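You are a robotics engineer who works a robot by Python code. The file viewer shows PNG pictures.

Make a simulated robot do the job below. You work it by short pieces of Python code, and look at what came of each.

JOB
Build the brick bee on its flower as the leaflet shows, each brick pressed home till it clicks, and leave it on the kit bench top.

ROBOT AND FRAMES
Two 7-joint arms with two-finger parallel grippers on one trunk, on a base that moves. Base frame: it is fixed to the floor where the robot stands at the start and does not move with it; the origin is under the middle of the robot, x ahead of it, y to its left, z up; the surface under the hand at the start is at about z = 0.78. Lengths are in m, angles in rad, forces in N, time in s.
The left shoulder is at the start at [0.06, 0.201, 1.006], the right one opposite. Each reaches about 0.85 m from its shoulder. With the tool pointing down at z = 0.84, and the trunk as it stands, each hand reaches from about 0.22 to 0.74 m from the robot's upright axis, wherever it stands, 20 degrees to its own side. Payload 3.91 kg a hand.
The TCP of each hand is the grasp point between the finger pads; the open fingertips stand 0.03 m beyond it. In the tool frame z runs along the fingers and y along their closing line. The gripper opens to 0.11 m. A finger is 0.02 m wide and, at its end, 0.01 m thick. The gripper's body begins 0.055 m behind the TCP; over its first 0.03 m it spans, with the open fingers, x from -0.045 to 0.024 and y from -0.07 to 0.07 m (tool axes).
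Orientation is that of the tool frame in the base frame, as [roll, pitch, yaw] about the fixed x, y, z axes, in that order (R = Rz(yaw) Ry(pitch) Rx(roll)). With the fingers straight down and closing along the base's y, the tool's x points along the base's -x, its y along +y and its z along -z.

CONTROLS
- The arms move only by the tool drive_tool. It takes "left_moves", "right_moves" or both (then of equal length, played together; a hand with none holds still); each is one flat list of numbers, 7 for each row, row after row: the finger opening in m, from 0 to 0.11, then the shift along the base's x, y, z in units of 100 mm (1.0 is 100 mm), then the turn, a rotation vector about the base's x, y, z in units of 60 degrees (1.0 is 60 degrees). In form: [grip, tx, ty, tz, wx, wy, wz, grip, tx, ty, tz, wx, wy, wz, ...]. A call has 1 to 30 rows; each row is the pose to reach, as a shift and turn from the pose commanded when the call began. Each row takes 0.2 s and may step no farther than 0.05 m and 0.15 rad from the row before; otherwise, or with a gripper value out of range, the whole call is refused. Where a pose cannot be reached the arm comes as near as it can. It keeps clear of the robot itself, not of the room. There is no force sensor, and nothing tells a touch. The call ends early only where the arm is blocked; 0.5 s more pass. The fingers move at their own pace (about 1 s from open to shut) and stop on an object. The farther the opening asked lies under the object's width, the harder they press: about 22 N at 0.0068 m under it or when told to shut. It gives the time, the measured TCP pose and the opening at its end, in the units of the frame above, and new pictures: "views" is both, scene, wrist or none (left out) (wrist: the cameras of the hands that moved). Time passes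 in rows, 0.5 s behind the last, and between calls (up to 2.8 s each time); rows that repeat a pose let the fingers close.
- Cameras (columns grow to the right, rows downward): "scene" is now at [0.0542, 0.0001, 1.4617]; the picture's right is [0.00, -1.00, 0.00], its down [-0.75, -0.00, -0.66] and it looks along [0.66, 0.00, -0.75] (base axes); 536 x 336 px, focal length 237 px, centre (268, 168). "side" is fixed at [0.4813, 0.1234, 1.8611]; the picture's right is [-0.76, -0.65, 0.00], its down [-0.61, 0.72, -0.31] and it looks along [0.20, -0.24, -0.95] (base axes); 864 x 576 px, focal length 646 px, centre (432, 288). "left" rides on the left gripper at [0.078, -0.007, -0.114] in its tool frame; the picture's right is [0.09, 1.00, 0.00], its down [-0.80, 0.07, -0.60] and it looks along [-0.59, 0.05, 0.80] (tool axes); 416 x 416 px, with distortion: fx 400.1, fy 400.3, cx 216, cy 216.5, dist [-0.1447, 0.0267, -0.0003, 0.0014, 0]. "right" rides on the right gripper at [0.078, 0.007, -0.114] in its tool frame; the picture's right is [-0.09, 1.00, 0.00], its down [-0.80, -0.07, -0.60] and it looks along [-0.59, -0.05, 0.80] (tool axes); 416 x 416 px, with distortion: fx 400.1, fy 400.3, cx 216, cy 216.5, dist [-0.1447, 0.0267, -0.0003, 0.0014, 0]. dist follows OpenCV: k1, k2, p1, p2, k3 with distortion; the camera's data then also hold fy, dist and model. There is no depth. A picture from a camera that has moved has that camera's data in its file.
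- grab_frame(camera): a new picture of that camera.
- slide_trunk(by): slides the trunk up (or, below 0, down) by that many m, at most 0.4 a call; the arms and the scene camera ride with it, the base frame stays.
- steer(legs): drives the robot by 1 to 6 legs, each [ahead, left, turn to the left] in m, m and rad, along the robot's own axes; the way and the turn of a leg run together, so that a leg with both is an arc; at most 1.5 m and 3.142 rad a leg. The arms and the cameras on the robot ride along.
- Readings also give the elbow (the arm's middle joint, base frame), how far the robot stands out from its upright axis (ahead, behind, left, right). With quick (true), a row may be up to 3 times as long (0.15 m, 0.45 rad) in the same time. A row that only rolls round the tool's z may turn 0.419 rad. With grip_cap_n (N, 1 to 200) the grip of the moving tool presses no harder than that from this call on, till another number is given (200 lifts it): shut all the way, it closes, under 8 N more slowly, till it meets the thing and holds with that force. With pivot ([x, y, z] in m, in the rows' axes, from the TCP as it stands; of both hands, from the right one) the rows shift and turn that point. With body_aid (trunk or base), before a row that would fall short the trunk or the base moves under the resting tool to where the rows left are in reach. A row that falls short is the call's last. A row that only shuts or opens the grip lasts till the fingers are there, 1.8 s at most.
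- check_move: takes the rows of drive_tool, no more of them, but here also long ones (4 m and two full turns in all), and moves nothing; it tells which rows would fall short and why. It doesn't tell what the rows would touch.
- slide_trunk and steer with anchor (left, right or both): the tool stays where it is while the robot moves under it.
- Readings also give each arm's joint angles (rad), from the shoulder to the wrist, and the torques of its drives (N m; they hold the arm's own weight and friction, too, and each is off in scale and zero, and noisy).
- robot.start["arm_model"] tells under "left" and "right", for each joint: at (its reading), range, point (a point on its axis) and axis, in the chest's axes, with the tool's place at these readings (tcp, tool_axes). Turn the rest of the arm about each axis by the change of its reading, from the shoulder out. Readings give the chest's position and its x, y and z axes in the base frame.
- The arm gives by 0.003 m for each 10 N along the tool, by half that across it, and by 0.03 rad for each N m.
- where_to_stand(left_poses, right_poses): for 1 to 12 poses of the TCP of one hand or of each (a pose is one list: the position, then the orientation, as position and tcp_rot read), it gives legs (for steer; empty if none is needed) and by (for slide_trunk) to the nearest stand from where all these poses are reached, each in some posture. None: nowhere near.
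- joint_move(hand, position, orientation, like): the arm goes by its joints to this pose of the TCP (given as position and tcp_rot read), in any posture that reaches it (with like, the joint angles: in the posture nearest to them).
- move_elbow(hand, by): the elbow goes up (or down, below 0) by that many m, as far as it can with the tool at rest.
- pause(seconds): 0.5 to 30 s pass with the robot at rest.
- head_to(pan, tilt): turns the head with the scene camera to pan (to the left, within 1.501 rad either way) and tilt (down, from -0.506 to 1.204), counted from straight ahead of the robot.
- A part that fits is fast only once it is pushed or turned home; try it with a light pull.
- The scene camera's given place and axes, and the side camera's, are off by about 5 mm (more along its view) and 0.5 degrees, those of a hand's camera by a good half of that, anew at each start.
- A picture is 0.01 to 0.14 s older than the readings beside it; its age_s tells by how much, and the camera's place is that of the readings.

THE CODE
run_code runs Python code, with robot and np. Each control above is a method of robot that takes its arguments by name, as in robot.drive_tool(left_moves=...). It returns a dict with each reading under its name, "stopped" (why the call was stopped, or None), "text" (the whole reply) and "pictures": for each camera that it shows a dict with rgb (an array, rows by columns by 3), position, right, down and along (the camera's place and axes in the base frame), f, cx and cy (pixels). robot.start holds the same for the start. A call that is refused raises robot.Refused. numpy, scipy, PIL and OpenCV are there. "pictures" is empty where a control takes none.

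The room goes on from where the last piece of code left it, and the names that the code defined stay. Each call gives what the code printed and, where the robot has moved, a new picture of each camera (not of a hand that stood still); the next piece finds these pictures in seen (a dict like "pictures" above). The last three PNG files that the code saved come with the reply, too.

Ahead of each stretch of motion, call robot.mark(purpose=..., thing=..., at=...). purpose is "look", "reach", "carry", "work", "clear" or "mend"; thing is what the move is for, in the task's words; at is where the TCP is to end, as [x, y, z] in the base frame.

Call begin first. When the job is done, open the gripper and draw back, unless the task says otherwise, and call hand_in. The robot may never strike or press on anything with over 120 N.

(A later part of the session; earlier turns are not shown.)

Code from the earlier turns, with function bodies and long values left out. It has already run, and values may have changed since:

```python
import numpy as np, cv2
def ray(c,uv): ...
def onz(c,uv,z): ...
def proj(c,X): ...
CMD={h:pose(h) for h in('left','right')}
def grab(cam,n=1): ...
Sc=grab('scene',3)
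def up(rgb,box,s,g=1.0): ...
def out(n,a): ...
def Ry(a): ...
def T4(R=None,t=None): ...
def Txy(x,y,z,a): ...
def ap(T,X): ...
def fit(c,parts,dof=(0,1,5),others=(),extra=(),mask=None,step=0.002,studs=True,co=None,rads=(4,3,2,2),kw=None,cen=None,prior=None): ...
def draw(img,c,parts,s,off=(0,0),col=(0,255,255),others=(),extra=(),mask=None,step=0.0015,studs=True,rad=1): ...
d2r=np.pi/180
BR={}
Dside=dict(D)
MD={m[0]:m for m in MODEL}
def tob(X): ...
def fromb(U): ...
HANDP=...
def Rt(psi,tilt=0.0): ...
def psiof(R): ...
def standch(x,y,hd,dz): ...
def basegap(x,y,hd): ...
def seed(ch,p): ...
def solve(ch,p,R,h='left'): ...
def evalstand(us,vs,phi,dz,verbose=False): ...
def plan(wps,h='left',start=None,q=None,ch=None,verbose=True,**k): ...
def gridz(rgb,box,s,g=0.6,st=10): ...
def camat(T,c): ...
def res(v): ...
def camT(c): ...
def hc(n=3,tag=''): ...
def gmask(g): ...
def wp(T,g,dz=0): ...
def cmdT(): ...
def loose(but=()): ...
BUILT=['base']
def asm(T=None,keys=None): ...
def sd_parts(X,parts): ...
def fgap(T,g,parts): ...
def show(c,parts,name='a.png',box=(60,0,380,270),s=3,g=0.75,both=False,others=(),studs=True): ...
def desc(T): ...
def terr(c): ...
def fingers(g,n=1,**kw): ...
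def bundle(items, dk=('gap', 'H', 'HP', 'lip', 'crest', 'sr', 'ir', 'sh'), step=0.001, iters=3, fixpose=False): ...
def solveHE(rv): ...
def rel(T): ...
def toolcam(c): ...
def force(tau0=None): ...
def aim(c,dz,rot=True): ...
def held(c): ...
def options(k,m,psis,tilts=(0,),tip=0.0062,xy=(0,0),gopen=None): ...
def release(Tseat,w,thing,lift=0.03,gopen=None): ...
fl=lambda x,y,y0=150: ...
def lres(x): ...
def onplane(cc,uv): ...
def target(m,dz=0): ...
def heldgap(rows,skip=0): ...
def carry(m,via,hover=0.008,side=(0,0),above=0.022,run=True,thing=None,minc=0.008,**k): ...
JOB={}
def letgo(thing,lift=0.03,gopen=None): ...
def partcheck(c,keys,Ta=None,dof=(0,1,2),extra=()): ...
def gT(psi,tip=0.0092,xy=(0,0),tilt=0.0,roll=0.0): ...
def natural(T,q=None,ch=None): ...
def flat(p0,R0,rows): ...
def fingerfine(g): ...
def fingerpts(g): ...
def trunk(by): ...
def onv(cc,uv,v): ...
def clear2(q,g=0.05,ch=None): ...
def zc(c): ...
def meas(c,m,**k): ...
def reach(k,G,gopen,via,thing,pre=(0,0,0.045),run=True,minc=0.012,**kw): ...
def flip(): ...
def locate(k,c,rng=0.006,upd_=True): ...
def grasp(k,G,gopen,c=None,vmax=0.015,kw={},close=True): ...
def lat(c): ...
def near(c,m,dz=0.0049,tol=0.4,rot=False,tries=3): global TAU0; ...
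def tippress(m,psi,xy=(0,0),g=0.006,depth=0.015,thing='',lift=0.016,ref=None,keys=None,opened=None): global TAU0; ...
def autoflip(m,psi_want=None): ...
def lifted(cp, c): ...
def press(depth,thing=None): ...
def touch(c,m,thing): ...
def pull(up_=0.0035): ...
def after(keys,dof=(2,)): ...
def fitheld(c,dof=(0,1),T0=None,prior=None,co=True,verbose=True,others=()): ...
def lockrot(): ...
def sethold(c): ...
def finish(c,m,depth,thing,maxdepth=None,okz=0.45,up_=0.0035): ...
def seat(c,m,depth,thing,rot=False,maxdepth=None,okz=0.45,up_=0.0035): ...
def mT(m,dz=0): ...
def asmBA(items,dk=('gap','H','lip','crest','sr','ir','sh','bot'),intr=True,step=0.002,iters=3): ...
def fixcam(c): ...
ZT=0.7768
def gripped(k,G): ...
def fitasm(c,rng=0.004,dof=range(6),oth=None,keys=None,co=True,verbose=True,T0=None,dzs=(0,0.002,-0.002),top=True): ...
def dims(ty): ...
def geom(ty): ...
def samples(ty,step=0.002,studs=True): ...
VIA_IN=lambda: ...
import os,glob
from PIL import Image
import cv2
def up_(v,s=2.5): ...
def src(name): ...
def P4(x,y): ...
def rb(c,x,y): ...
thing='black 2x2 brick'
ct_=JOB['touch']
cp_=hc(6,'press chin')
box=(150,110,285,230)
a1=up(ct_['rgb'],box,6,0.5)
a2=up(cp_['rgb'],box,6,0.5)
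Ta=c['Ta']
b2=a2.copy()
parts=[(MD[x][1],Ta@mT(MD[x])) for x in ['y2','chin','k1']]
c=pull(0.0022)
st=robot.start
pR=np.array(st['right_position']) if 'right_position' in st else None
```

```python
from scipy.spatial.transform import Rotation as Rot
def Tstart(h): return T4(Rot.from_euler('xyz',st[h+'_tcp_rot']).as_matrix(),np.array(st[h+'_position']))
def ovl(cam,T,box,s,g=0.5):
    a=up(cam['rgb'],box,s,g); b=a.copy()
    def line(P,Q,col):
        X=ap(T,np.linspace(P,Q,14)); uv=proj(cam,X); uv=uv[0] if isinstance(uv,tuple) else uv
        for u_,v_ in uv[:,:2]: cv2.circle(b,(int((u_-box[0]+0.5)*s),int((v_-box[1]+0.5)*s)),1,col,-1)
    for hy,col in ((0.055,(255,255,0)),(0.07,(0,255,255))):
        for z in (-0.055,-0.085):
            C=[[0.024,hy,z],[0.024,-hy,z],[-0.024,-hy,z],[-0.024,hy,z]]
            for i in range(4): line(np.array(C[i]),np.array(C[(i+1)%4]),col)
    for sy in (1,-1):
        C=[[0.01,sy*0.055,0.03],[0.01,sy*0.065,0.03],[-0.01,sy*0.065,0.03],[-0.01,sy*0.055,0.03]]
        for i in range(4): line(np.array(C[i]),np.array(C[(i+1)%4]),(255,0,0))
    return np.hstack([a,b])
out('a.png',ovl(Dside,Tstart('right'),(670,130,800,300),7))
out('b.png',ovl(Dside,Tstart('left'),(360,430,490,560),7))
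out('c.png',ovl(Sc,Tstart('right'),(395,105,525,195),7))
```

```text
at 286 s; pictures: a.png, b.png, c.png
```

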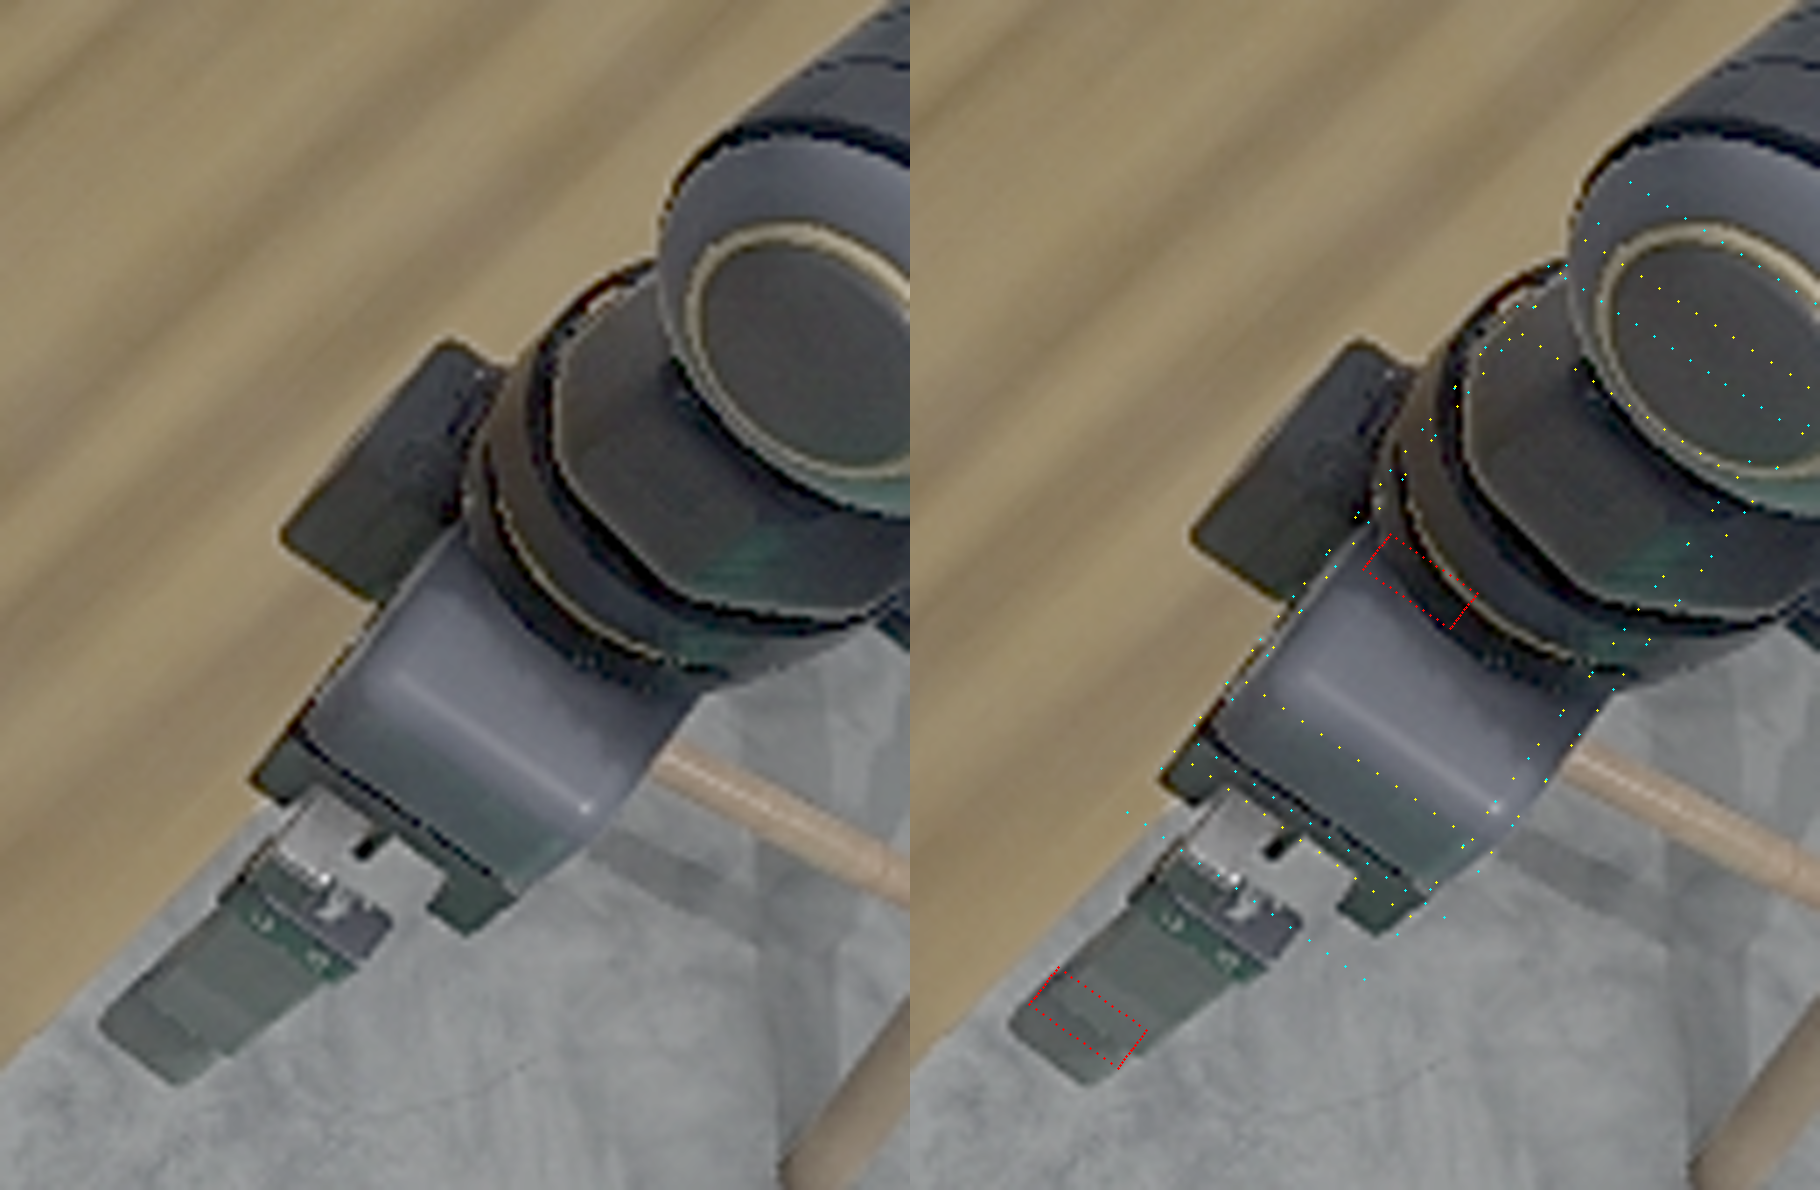

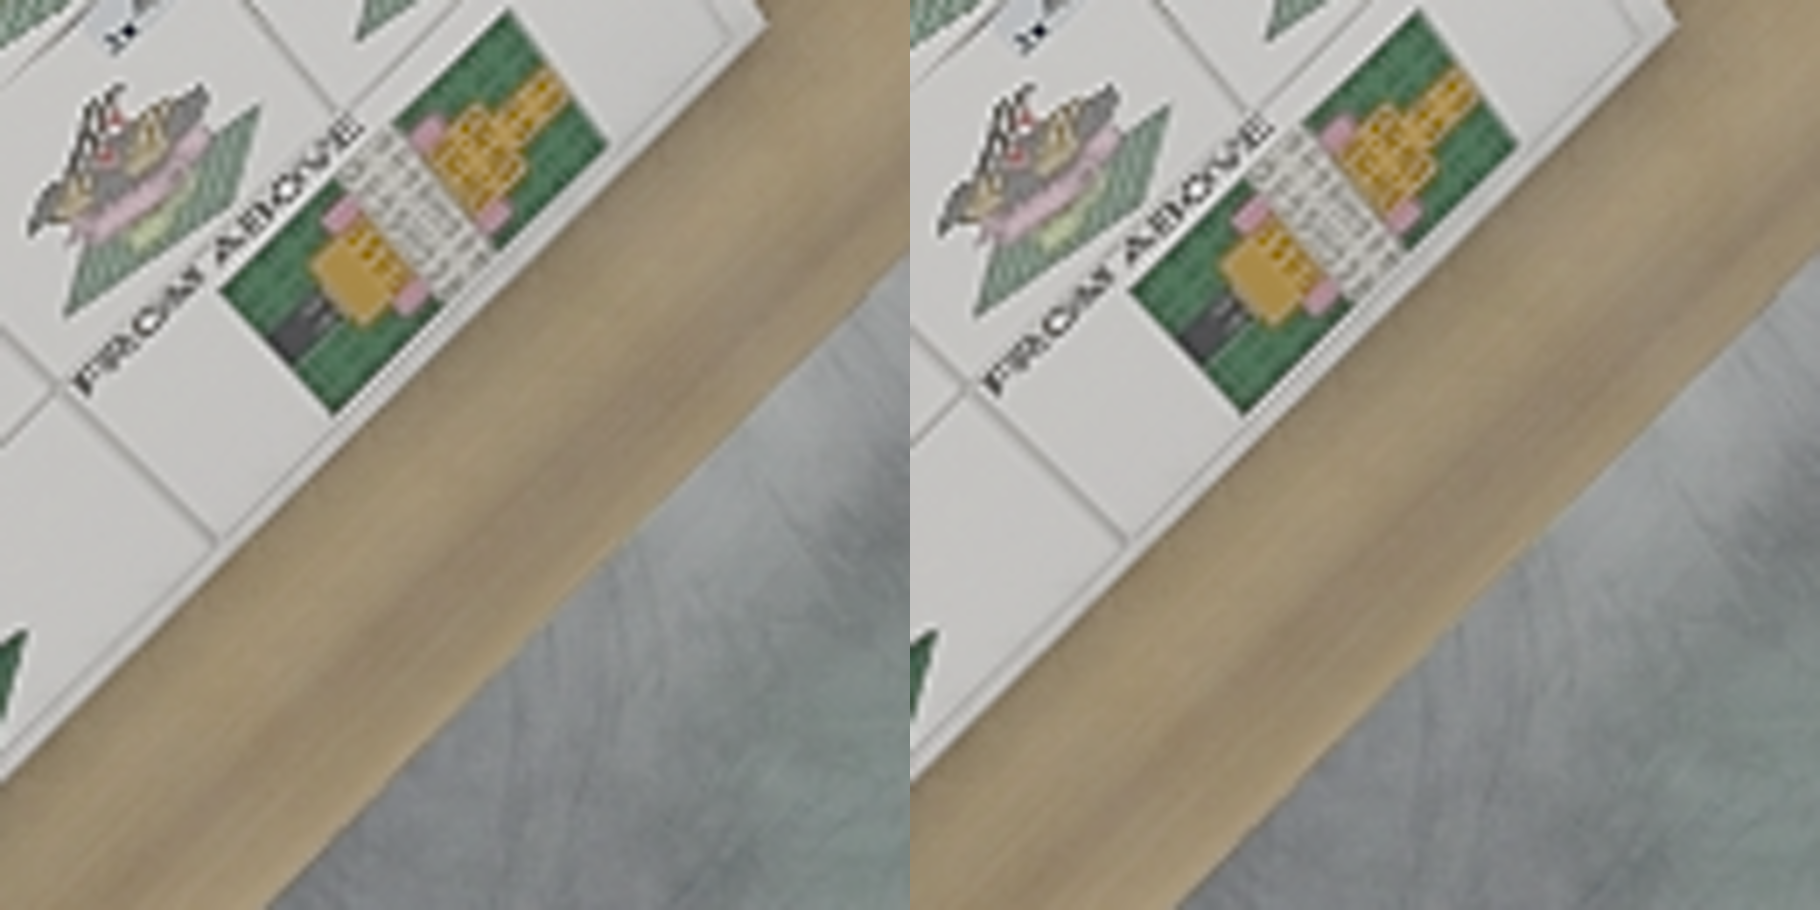

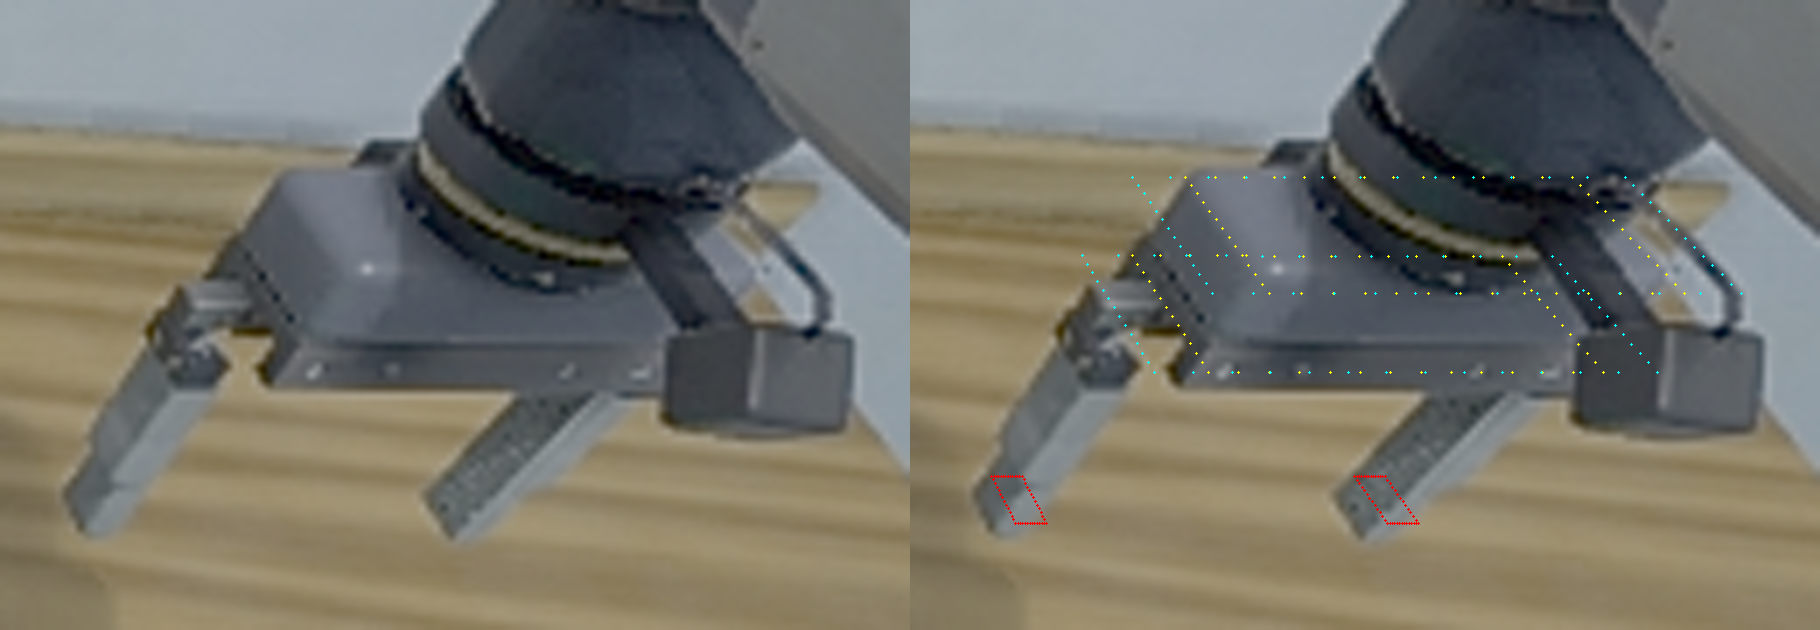

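```python
HANDP0=HANDP.copy(); HANDP=HANDP.copy(); HANDP[:,1]=np.clip(HANDP[:,1],-0.059,0.059)
letgo(thing,lift=0.012,gopen=0.044)
r_=after(['chin'],dof=(0,1,2))
def gRoll(rho,g,y=0.003,zlow=0.003):
    R=Ry(rho)@Rt(np.pi/2); z0=zlow+(g/2+0.01)*np.sin(rho)
    yc=0.5*((0.0159*np.cos(rho)+0.0192*np.sin(rho))+(-0.0159*np.cos(rho)+(z0-g/2*np.sin(rho))*np.sin(rho)))
    s0=(yc-z0*np.sin(rho))/np.cos(rho)
    return T4(R,np.array([-s0,y,z0])-R[:,2]*0.0334)
k='blackslope'; m='tail'; thing='black slope (tail)'
gopen=0.044; G=gRoll(11*d2r,gopen)
Tg=BR[k][1]@G; print(tob(Tg[:3,3]), psiof(Tg)/d2r, tob(Tg[:3,3]-Tg[:3,2])-tob(Tg[:3,3]))
p0=tob(CMD['left'][0]); print(p0)
via=[(fromb([0.389,-0.152,0.925]),Rt(-28*d2r),gopen),(fromb([0.408,-0.095,0.918]),Rt(-34*d2r),gopen),(fromb([0.40,0.03,0.885]),Rt(-60*d2r),gopen),(fromb([0.398,0.16,0.868]),Rt(-92*d2r),gopen)]
c=reach(k,G,gopen,via,thing,run=False)
```

```text
asm (0.7267 -0.1520 0.7779 | -27.48) tilt [ 0.07 -0.36] n 833 rms 0.22 inl 0.86 sd [0.06 0.03 0.08 0.04 0.07 0.07]
  top refit ([-0.0, -0.0, -0.0], 942, 0.85)
   chin [ 0.   -0.11  0.07  0.    0.    0.  ] n 320 rms 0.16 inl 0.82 [0.09 0.04 0.16]
   chin [ 0.12 -0.25  0.38 -0.44 -1.87 -0.33] n 321 rms 0.19 inl 0.68 [0.18 0.12 0.21 0.57 0.49 0.22]
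[0.4278 0.2701 0.8187] -118.63552244368178 [-0.1767  0.0719  0.9816]
[ 0.353  -0.1433  0.9248]
rows 15 ikerr 0.0000 minclear (0.0059, 'wall', 'hand') at 14 end (0.0059, 'wall', 'hand') q [ 1.89  0.64  0.2   1.17  0.11  0.87 -2.47] lim 0.36 j 1
finger gaps [4, 5, 15, 25, 53, 67, 61, 57, 57, 69, 61, 38, 28, 25, 24]
rows 5 ikerr 0.0000 minclear (0.0059, 'wall', 'hand') at 0 end (0.0059, 'wall', 'hand') q [ 1.88  0.72  0.19  1.17  0.11  0.79 -2.48] lim 0.36 j 1
at grasp ['54 fore2', '52 elbow', '5 hand'] fgap 42.6
NOT RUN
at 288 s; pictures: scene, left, side
```

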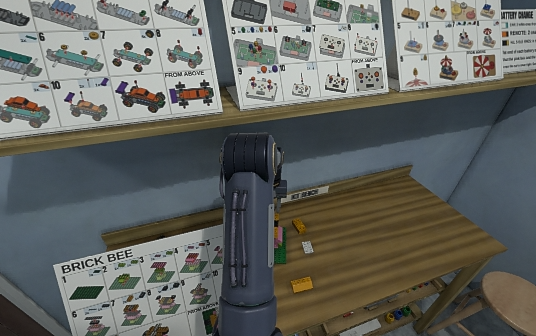

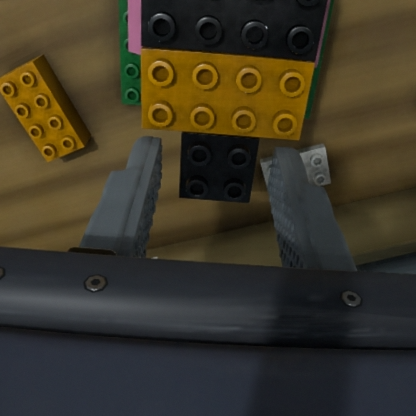

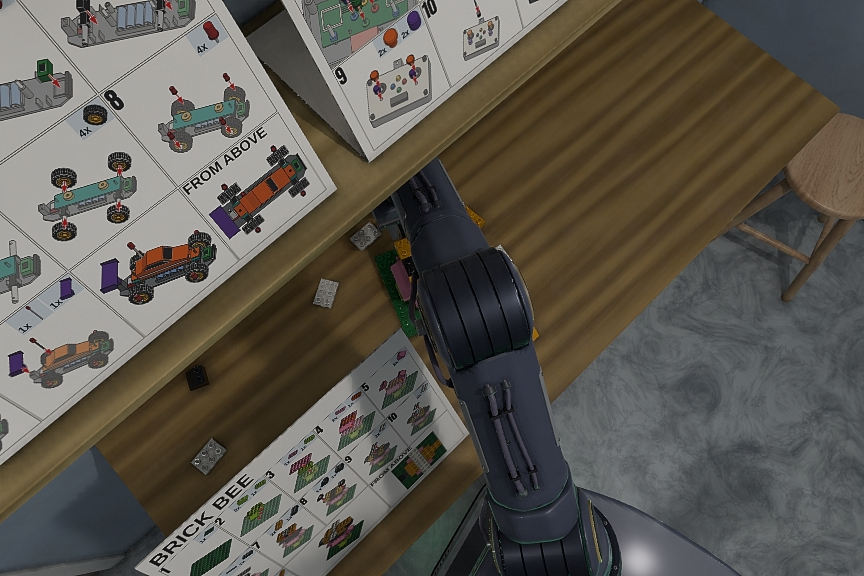

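```python
G=gRoll(12*d2r,gopen); Tg=BR[k][1]@G
via=[(fromb([0.388,-0.1565,0.926]),Rt(-28*d2r),gopen),(fromb([0.408,-0.10,0.918]),Rt(-34*d2r),gopen),(fromb([0.40,0.03,0.885]),Rt(-60*d2r),gopen),(fromb([0.398,0.16,0.868]),Rt(-92*d2r),gopen)]
pre=tuple(-Tg[:3,2]*0.046)
c=reach(k,G,gopen,via,thing,pre=pre,run=False)
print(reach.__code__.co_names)
```

```text
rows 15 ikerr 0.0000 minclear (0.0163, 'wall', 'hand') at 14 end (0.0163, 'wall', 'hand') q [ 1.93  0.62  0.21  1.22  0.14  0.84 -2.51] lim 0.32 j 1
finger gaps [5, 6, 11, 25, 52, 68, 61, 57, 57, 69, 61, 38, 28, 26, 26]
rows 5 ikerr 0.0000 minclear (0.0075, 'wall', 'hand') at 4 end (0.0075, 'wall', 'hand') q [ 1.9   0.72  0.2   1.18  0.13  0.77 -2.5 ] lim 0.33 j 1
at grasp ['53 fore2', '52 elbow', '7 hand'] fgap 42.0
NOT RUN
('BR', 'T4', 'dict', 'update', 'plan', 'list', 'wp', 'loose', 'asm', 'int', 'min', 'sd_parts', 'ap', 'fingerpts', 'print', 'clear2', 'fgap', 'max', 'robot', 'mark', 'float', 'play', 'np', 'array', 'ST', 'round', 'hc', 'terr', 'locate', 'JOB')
at 288 s; pictures: none, as the robot has not moved
```

```python
c=reach(k,G,gopen,via,thing,pre=pre,minc=0.006)
if c is not None: show(c,[(BR[k][0],BR[k][1])],'a.png',box=(120,40,320,220),s=4,g=0.55,both=True)
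```

```text
rows 15 ikerr 0.0000 minclear (0.0163, 'wall', 'hand') at 14 end (0.0163, 'wall', 'hand') q [ 1.93  0.62  0.21  1.22  0.14  0.84 -2.51] lim 0.32 j 1
finger gaps [5, 6, 11, 25, 52, 68, 61, 57, 57, 69, 61, 38, 28, 26, 26]
rows 5 ikerr 0.0000 minclear (0.0075, 'wall', 'hand') at 4 end (0.0075, 'wall', 'hand') q [ 1.9   0.72  0.2   1.18  0.13  0.77 -2.5 ] lim 0.33 j 1
at grasp ['53 fore2', '52 elbow', '7 hand'] fgap 42.0
dq [-0.01 -0.   -0.01  0.01  0.01 -0.   -0.01] chest z 1.0454
(array([ 1.2,  0.5, -0.5]), array([ 0.08, -0.02,  0.12]))
blackslope moved [2.2 0.8] -0.1 (0.9103 0.2205 0.7768 | 151.25) n 216 rms 0.34 inl 0.80 | z free (0.9103 0.2214 0.7784 | 150.92) 0.18 0.82 sdz 0.20
rows 5 ikerr 0.0000 minclear (0.0054, 'wall', 'hand') at 4 end (0.0054, 'wall', 'hand') q [ 1.89  0.72  0.19  1.18  0.13  0.77 -2.51] lim 0.33 j 1
at grasp ['54 fore2', '52 elbow', '5 hand'] fgap 43.4
at 292 s; pictures: scene, left, side, a.png
```

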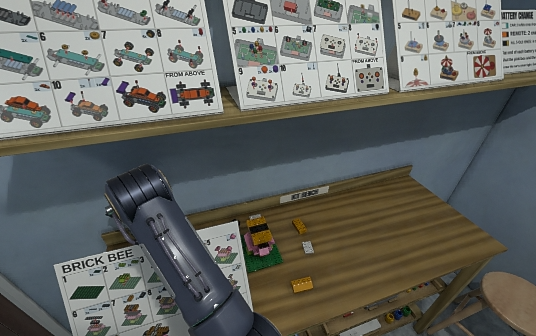

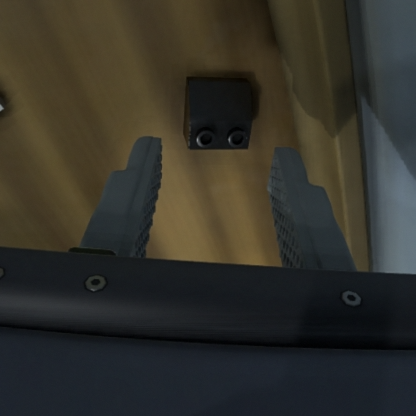

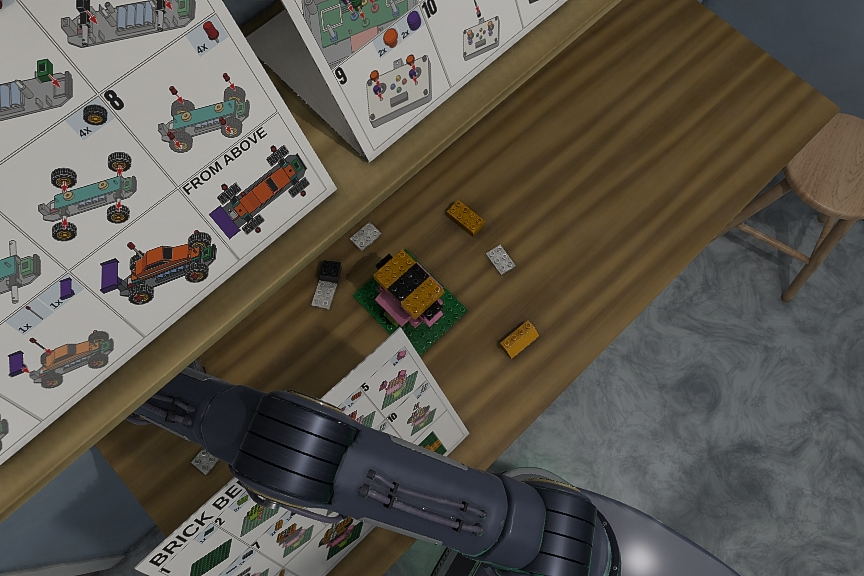

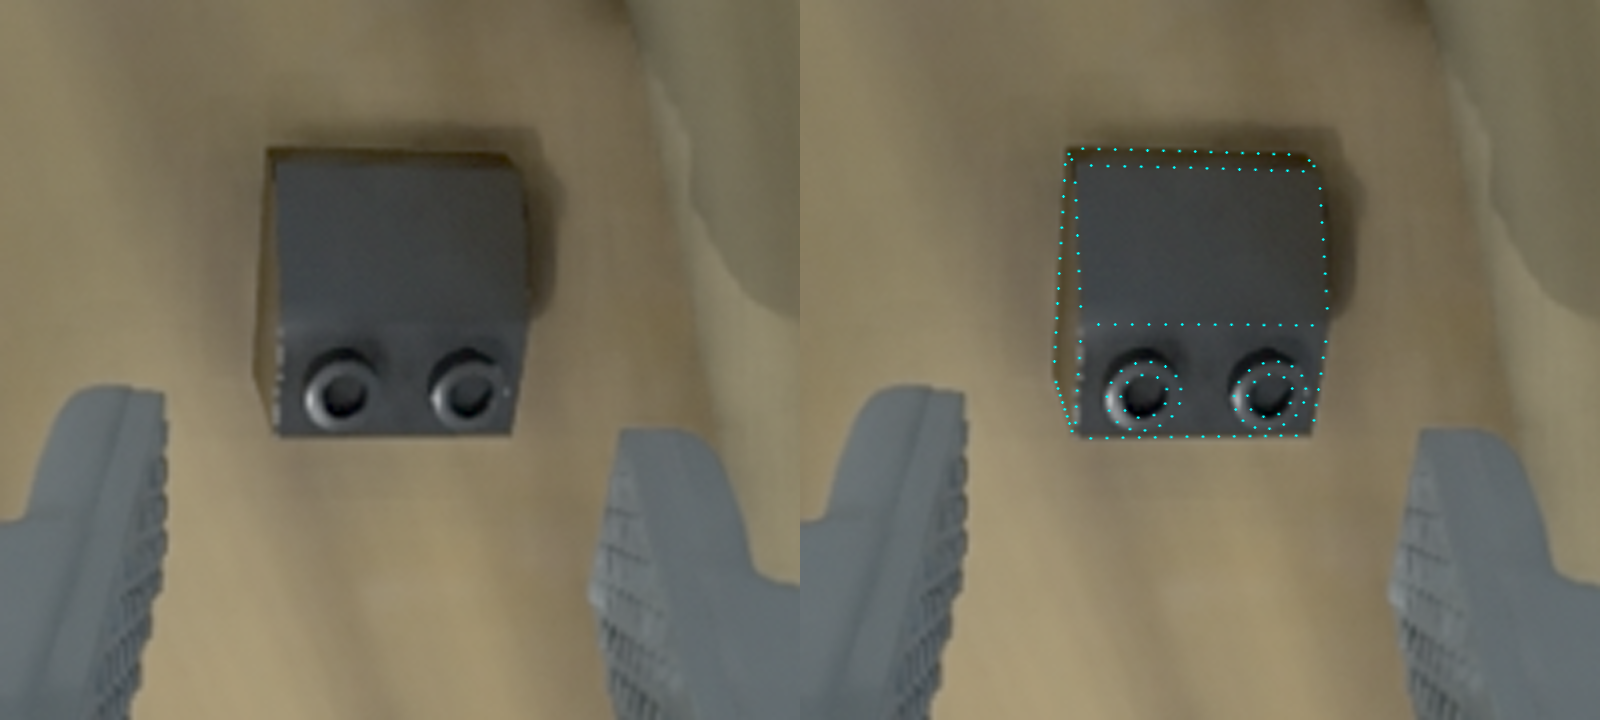

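```python
cpre=c
sd=grab('side',6); sc=grab('scene',6)
for kk in ('position','right','down','along'): sd[kk]=Dside[kk]
out('a.png',up(sd['rgb'],(290,200,500,370),7,0.6))
out('b.png',up(sc['rgb'],(220,190,330,290),10,0.6))
```

```text
at 292 s; pictures: a.png, b.png
```

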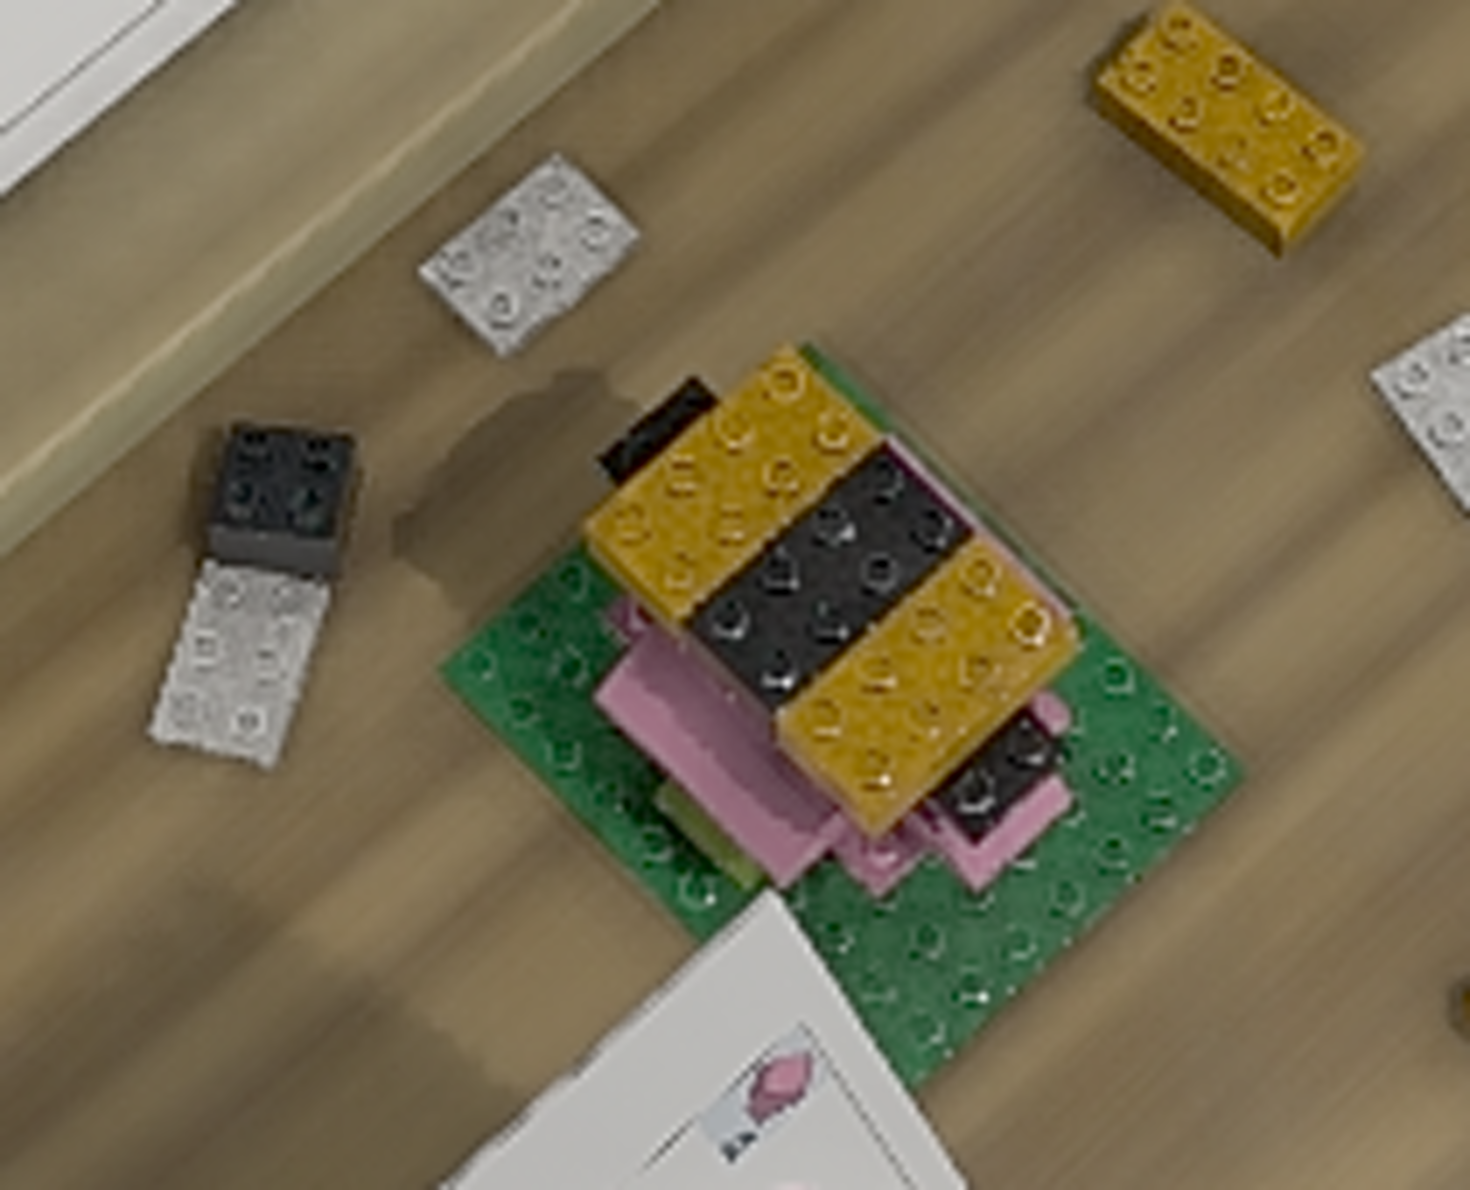

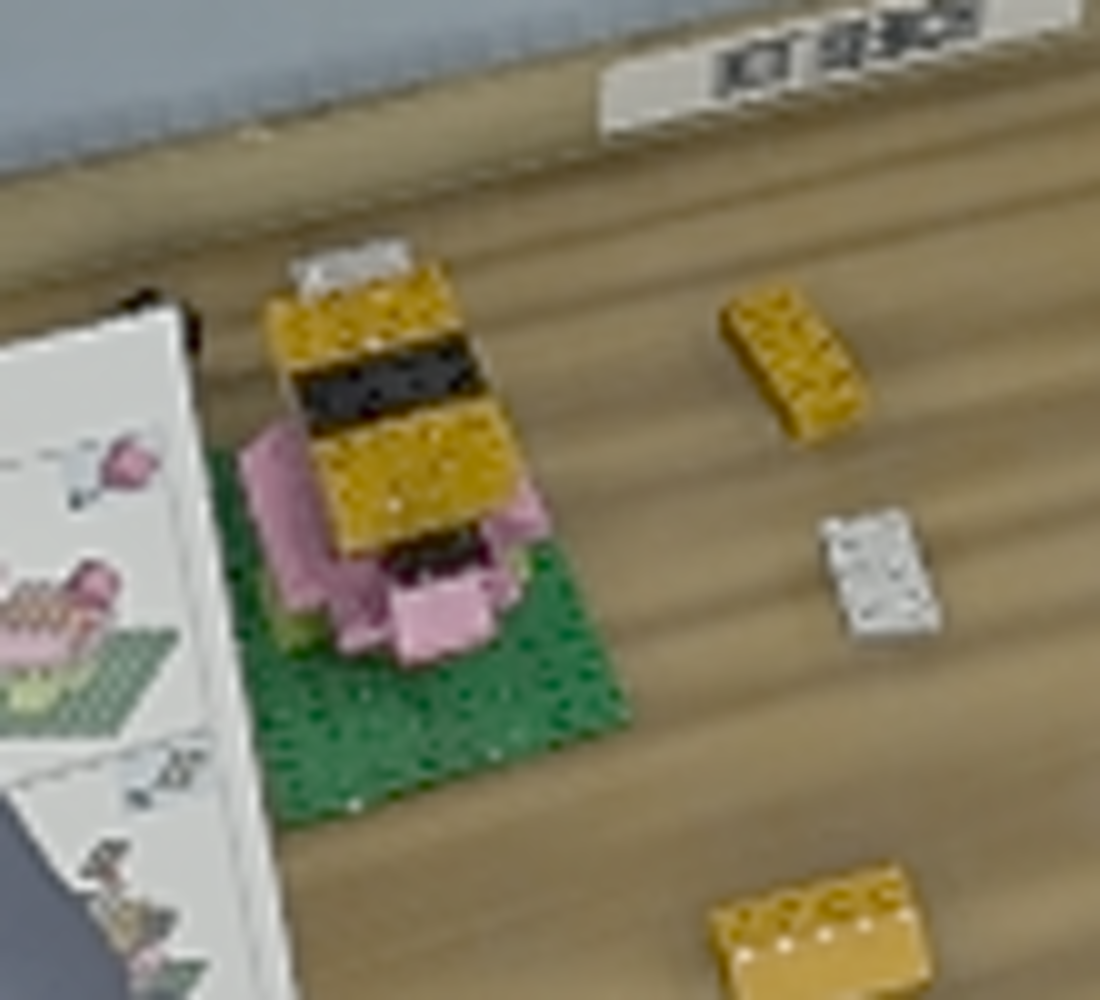

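```python
BUILT.remove('chin')
Told=BR['green'][1].copy()
def Z7(x,y,z): 
    r_=onz(sd,np.array([[290+x/7-0.43,200+y/7-0.43]]),z); return np.array(r_).ravel()
A_=Z7(440,668,ZT+0.0064); B_=Z7(1245,772,ZT+0.0064); C_=Z7(805,342,ZT+0.0064)
cen=(A_+B_)/2; yw=np.arctan2(*(C_-B_)[[1,0]]); print(cen,yw/d2r,np.linalg.norm(C_-B_),np.linalg.norm(C_-A_))
Tn=Txy(cen[0],cen[1],ZT,yw)
Dm,s_=fit(sd,asm(Tn),co=dict(rng=0.004,st=0.001,arng=0.06,ast=0.02),step=0.002,rads=(3,2,2,1.5)); Tn=Dm@Tn
print('model',desc(Tn),tob(Tn[:3,3]),s_['rms'],s_['inl'],' old',desc(Told),tob(Told[:3,3]))
# the same fit on the last side picture before the mishap gives the camera's offset
P_=[Z7(*p,ZT+0.0192) for p in [(232,423),(357,436),(337,545),(210,528)]]; cb=np.mean(P_,0); yb=np.arctan2(*(P_[1]-P_[0]+P_[2]-P_[3])[[1,0]])
Tb=Txy(cb[0],cb[1],ZT,yb)
P_=[Z7(*p,ZT+0.0064) for p in [(205,562),(330,585),(270,768),(150,738)]]; cw=np.mean(P_,0); yw2=np.arctan2(*(P_[3]-P_[0]+P_[2]-P_[1])[[1,0]])
Tw=Txy(cw[0],cw[1],ZT,yw2)
Dm,s_=fit(sd,[('b22k',Tb)],others=[('p23',Tw)],step=0.001,rads=(2,2,1.5)); Tb=Dm@Tb; print('2x2',desc(Tb),tob(Tb[:3,3]),s_['rms'],s_['inl'])
Dm,s_=fit(sd,[('p23',Tw)],others=[('b22k',Tb)],step=0.001,rads=(2,2,1.5)); Tw=Dm@Tw; print('white',desc(Tw),tob(Tw[:3,3]),s_['rms'],s_['inl'],'was',desc(BR['white_mid'][1]))
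for kk in ['white_far','yellow24_R','white_R','yellowslope4']:
    Dm,s_=fit(sd,[tuple(BR[kk])],co=dict(rng=0.004,st=0.001,arng=0.06,ast=0.02),step=0.001,rads=(2,2,1.5)); print(kk,desc(Dm@BR[kk][1]),'was',desc(BR[kk][1]),round(s_['rms'],2),round(s_['inl'],2))
box=(290,200,500,370); a=up(sd['rgb'],box,7,0.6)
draw(a,sd,asm(Tn)+[('b22k',Tb),('p23',Tw)],7,box[:2],step=0.002,studs=False,rad=1.2); out('a.png',a)
```

```text
[ 0.724  -0.103   0.7832] -5.753304785369795 0.15940835542723944 0.12566623477112535
model (0.7227 -0.1032 0.7768 | -5.90) [ 0.2866 -0.0712  0.7768] 0.32060213497803647 0.6322177271055535  old (0.7267 -0.1520 0.7768 | -27.48) [ 0.2961 -0.1193  0.7768]
2x2 (0.8685 -0.0583 0.7768 | -149.02) [ 0.4264 -0.0101  0.7768] 0.30206596267230096 0.6273584905660378
white (0.8479 -0.0173 0.7768 | 116.22) [0.4013 0.0284 0.7768] 0.2945094139578905 0.731203007518797 was (0.8484 -0.0285 0.7768 | 115.66)
white_far (0.8662 -0.1507 0.7768 | -96.35) was (0.8694 -0.1535 0.7768 | -96.39) 0.29 0.6
yellow24_R (0.7504 -0.2881 0.7768 | 178.78) was (0.7480 -0.2944 0.7768 | 178.89) 0.22 0.77
white_R (0.6512 -0.2724 0.7768 | 163.07) was (0.6533 -0.2758 0.7768 | 163.08) 0.28 0.62
yellowslope4 (0.5360 -0.1761 0.7768 | -100.64) was (0.5374 -0.1802 0.7768 | -100.49) 0.25 0.7
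at 292 s; pictures: a.png
```

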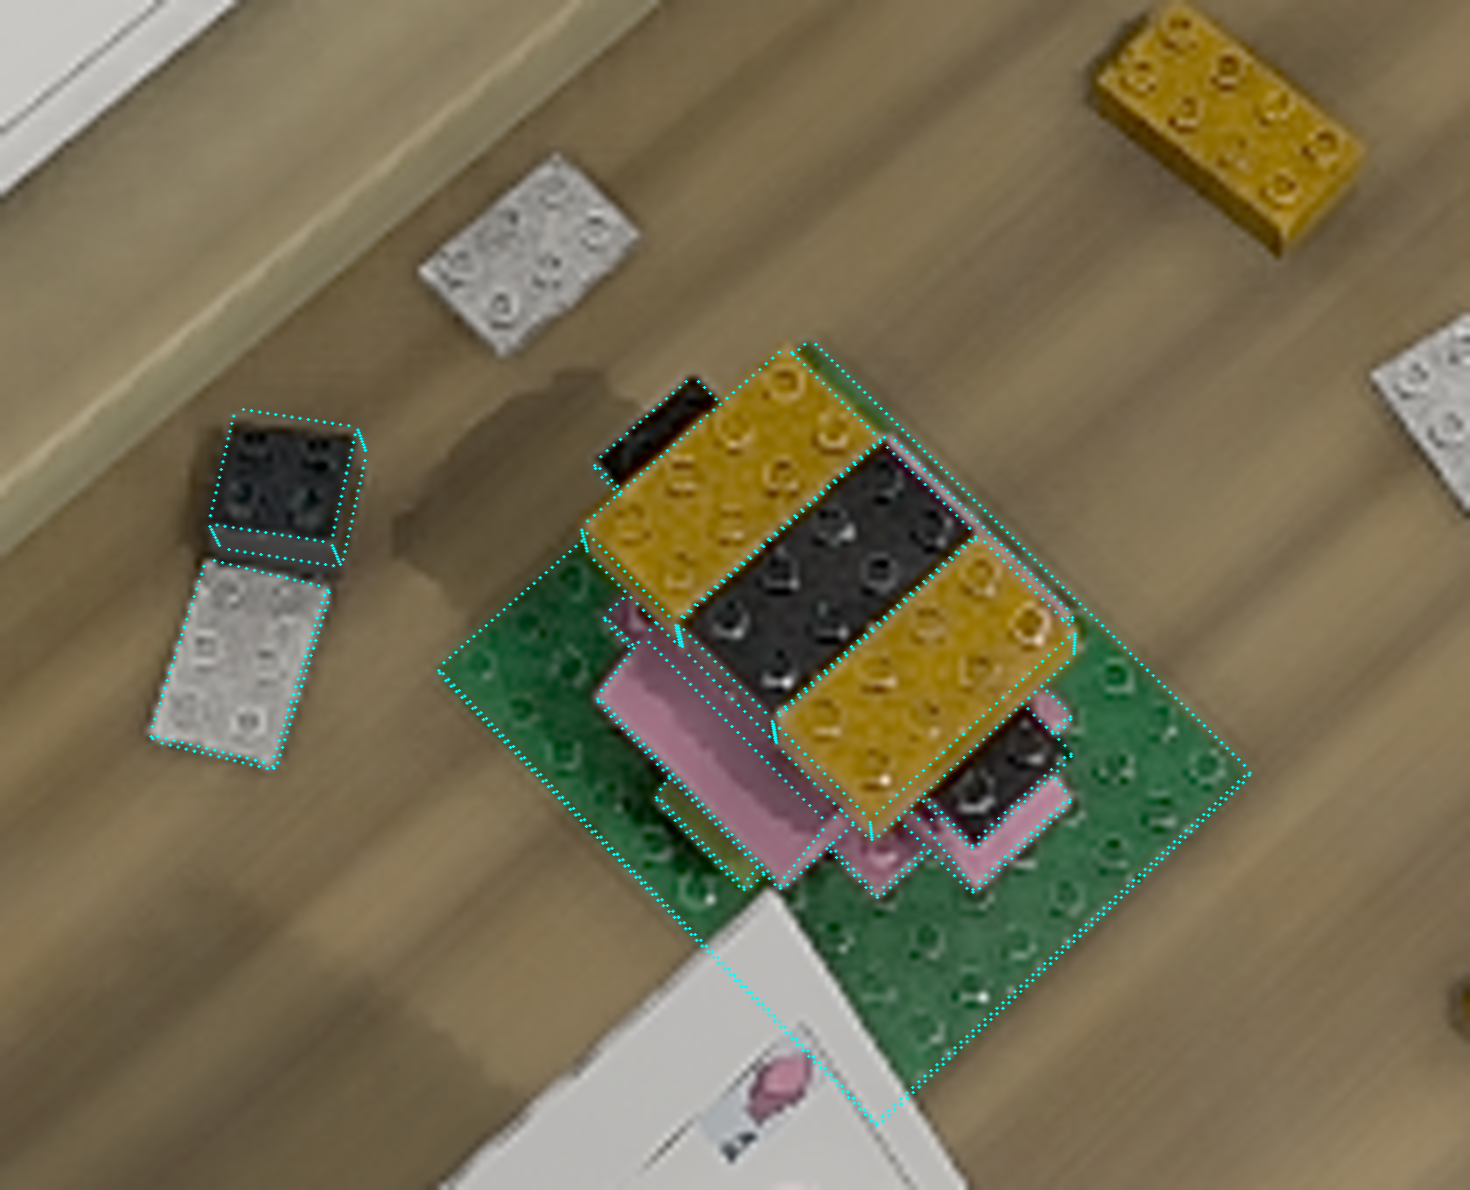

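```python
fs=sorted(glob.glob('pics/*_side.png'),key=os.path.getmtime); print(fs[-12:])
im0=np.array(Image.open(fs[0]).convert('RGB')).astype(float)
def shift(A,B,box):
    a=A[box[1]:box[3],box[0]:box[2]].mean(2).astype(np.float32); b=B[box[1]:box[3],box[0]:box[2]].mean(2).astype(np.float32)
    return np.round(cv2.phaseCorrelate(a,b,cv2.createHanningWindow(a.shape[::-1],cv2.CV_32F))[0],2)
print('leaflet',shift(Dside['rgb'],sd['rgb'],(385,335,425,385)),shift(Dside['rgb'],sd['rgb'],(170,510,260,570)),'shelf leaflet',shift(Dside['rgb'],sd['rgb'],(150,100,300,250)))
out('a.png',up(Dside['rgb'],(0,430,200,576),7,0.45))
out('b.png',up(cpre['rgb'],(250,0,416,280),4.5,0.6))
```

```text
['pics/632_side.png', 'pics/582_side.png', 'pics/336_side.png', 'pics/070_side.png', 'pics/047_side.png', 'pics/627_side.png', 'pics/282_side.png', 'pics/158_side.png', 'pics/688_side.png', 'pics/357_side.png', 'pics/000_side.png', 'pics/664_side.png']
leaflet [ 0.02 -0.  ] [-0.    0.02] shelf leaflet [0. 0.]
at 292 s; pictures: a.png, b.png
```

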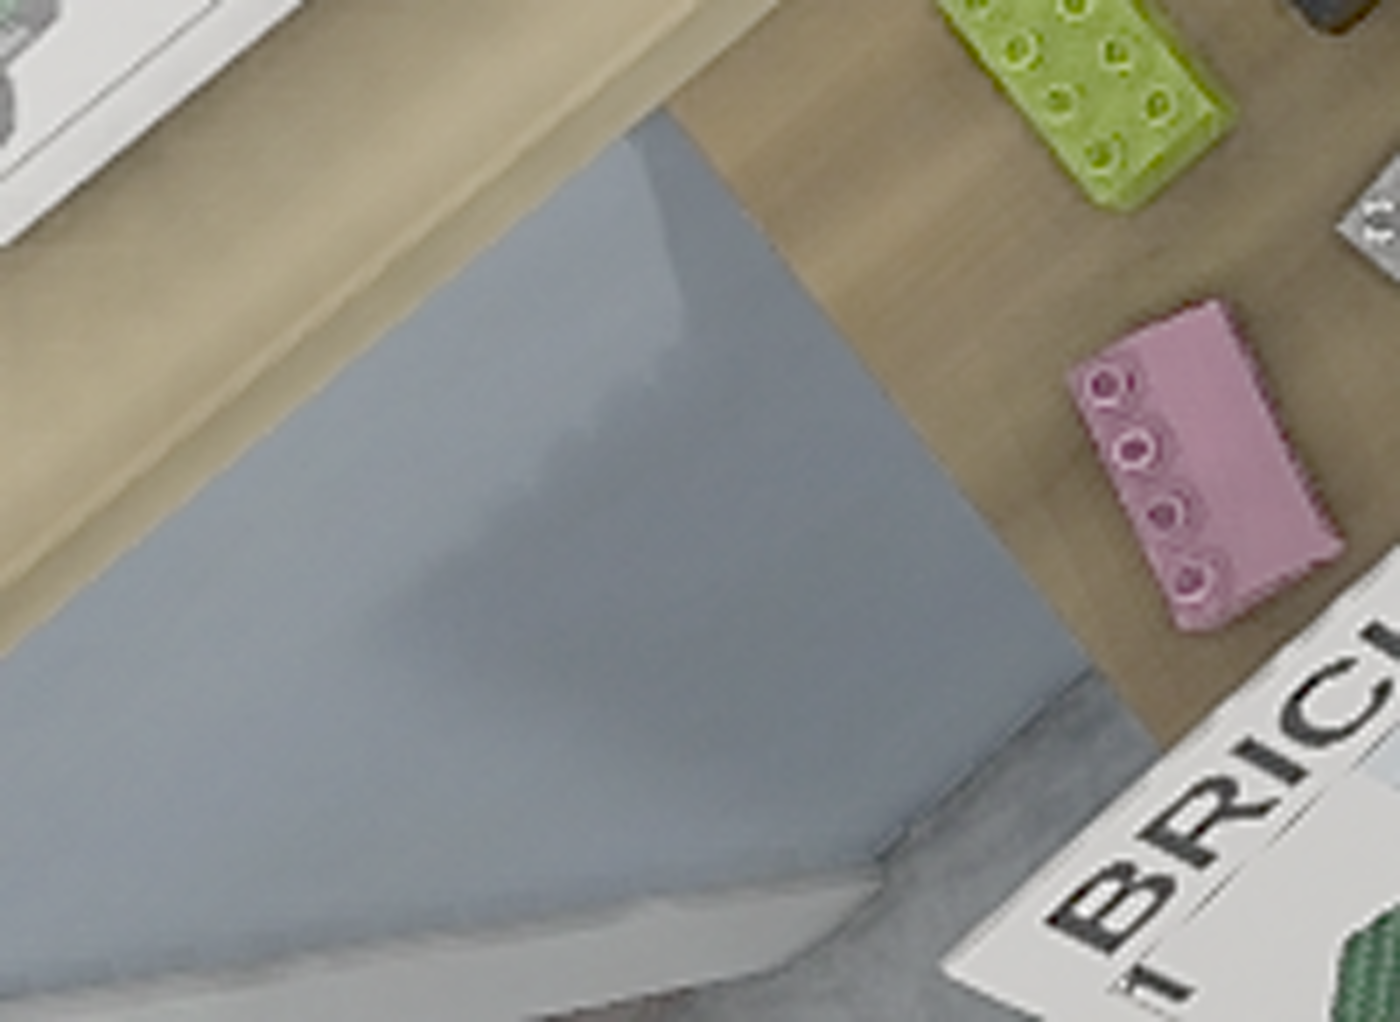

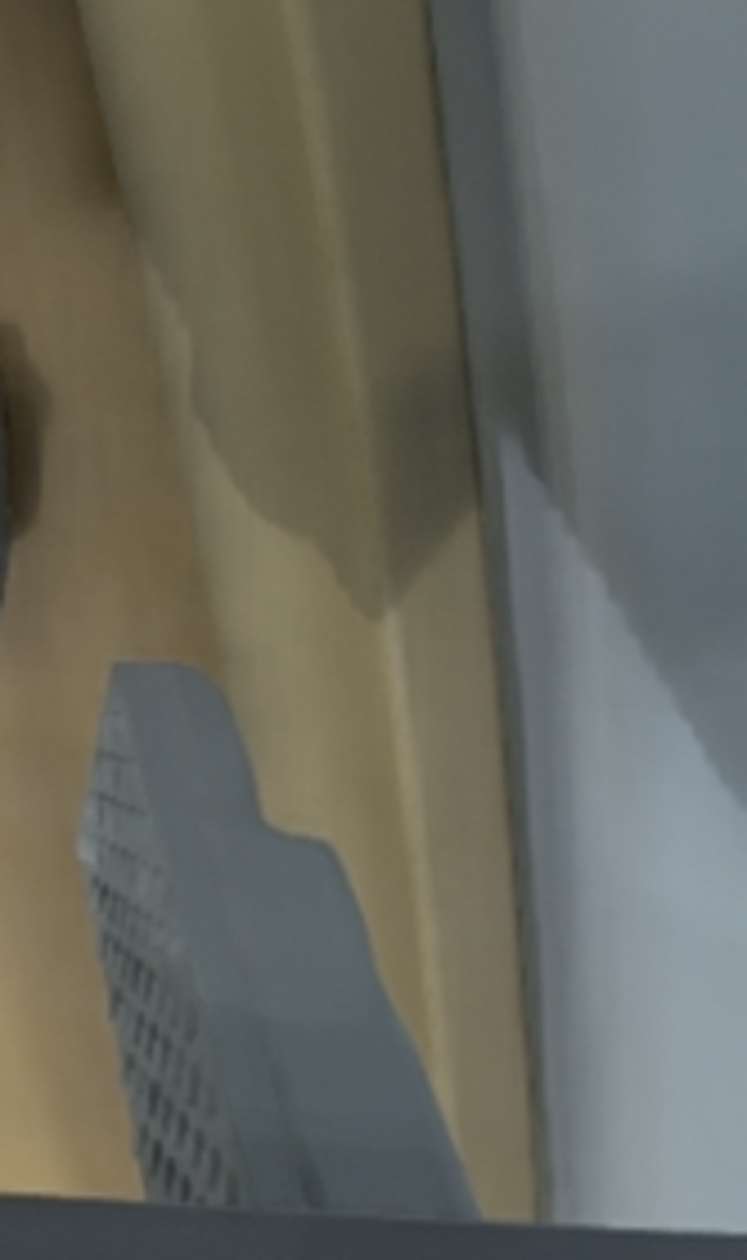

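```python
for x,y in [(1092,668),(985,760),(880,855)]:
    P_=np.array(onz(Dside,np.array([[x/7-0.43,430+y/7-0.43]]),0.0)).ravel(); print('wall foot',tob(P_).round(4))
def rb2(c,x,y):
    d=ray(c,250+x/4.5-0.39,y/4.5-0.39) if ray.__code__.co_argcount==3 else ray(c,(250+x/4.5-0.39,y/4.5-0.39))
    o=np.array(c['position']); return tob(o), tob(o+np.array(d).ravel())-tob(o)
for x,y in [(85,50),(145,260),(215,620)]:
    o,d=rb2(cpre,x,y); print('bottom',(o+d*(ZT-o[2])/d[2]).round(4))
for x,y in [(300,20),(392,620),(440,1050)]:
    o,d=rb2(cpre,x,y); print('topfront',(o+d*(0.8363-o[2])/d[2]).round(4))
for x,y in [(432,20),(478,500),(535,1150)]:
    o,d=rb2(cpre,x,y); print('topback',(o+d*(0.8363-o[2])/d[2]).round(4))
for x,y in [(503,440),(520,700),(552,1150)]:
    o,d=rb2(cpre,x,y); print('shadow on wall',[(o+d*(uw-o[0])/d[0]).round(4) for uw in (0.495,0.505,0.515)])
print(o)
```

```text
wall foot [0.4894 0.7128 0.    ]
wall foot [0.4903 0.7622 0.    ]
wall foot [0.4898 0.8111 0.    ]
bottom [0.4761 0.3093 0.7768]
bottom [0.4778 0.2844 0.7768]
bottom [0.4775 0.2353 0.7768]
topfront [0.4765 0.3213 0.8363]
topfront [0.4772 0.266  0.8363]
topfront [0.4772 0.2084 0.8363]
topback [0.4874 0.3182 0.8363]
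topback [0.4869 0.2751 0.8363]
topback [0.4883 0.1852 0.8363]
shadow on wall [array([0.495 , 0.2743, 0.8261]), array([0.505 , 0.2629, 0.8062]), array([0.515 , 0.2515, 0.7863])]
shadow on wall [array([0.495 , 0.2433, 0.8255]), array([0.505 , 0.2276, 0.8055]), array([0.515 , 0.212 , 0.7855])]
shadow on wall [array([0.495 , 0.1728, 0.8275]), array([0.505 , 0.1477, 0.8078]), array([0.515 , 0.1226, 0.7881])]
[0.4208 0.3591 0.9737]
at 292 s; pictures: none, as the robot has not moved
```

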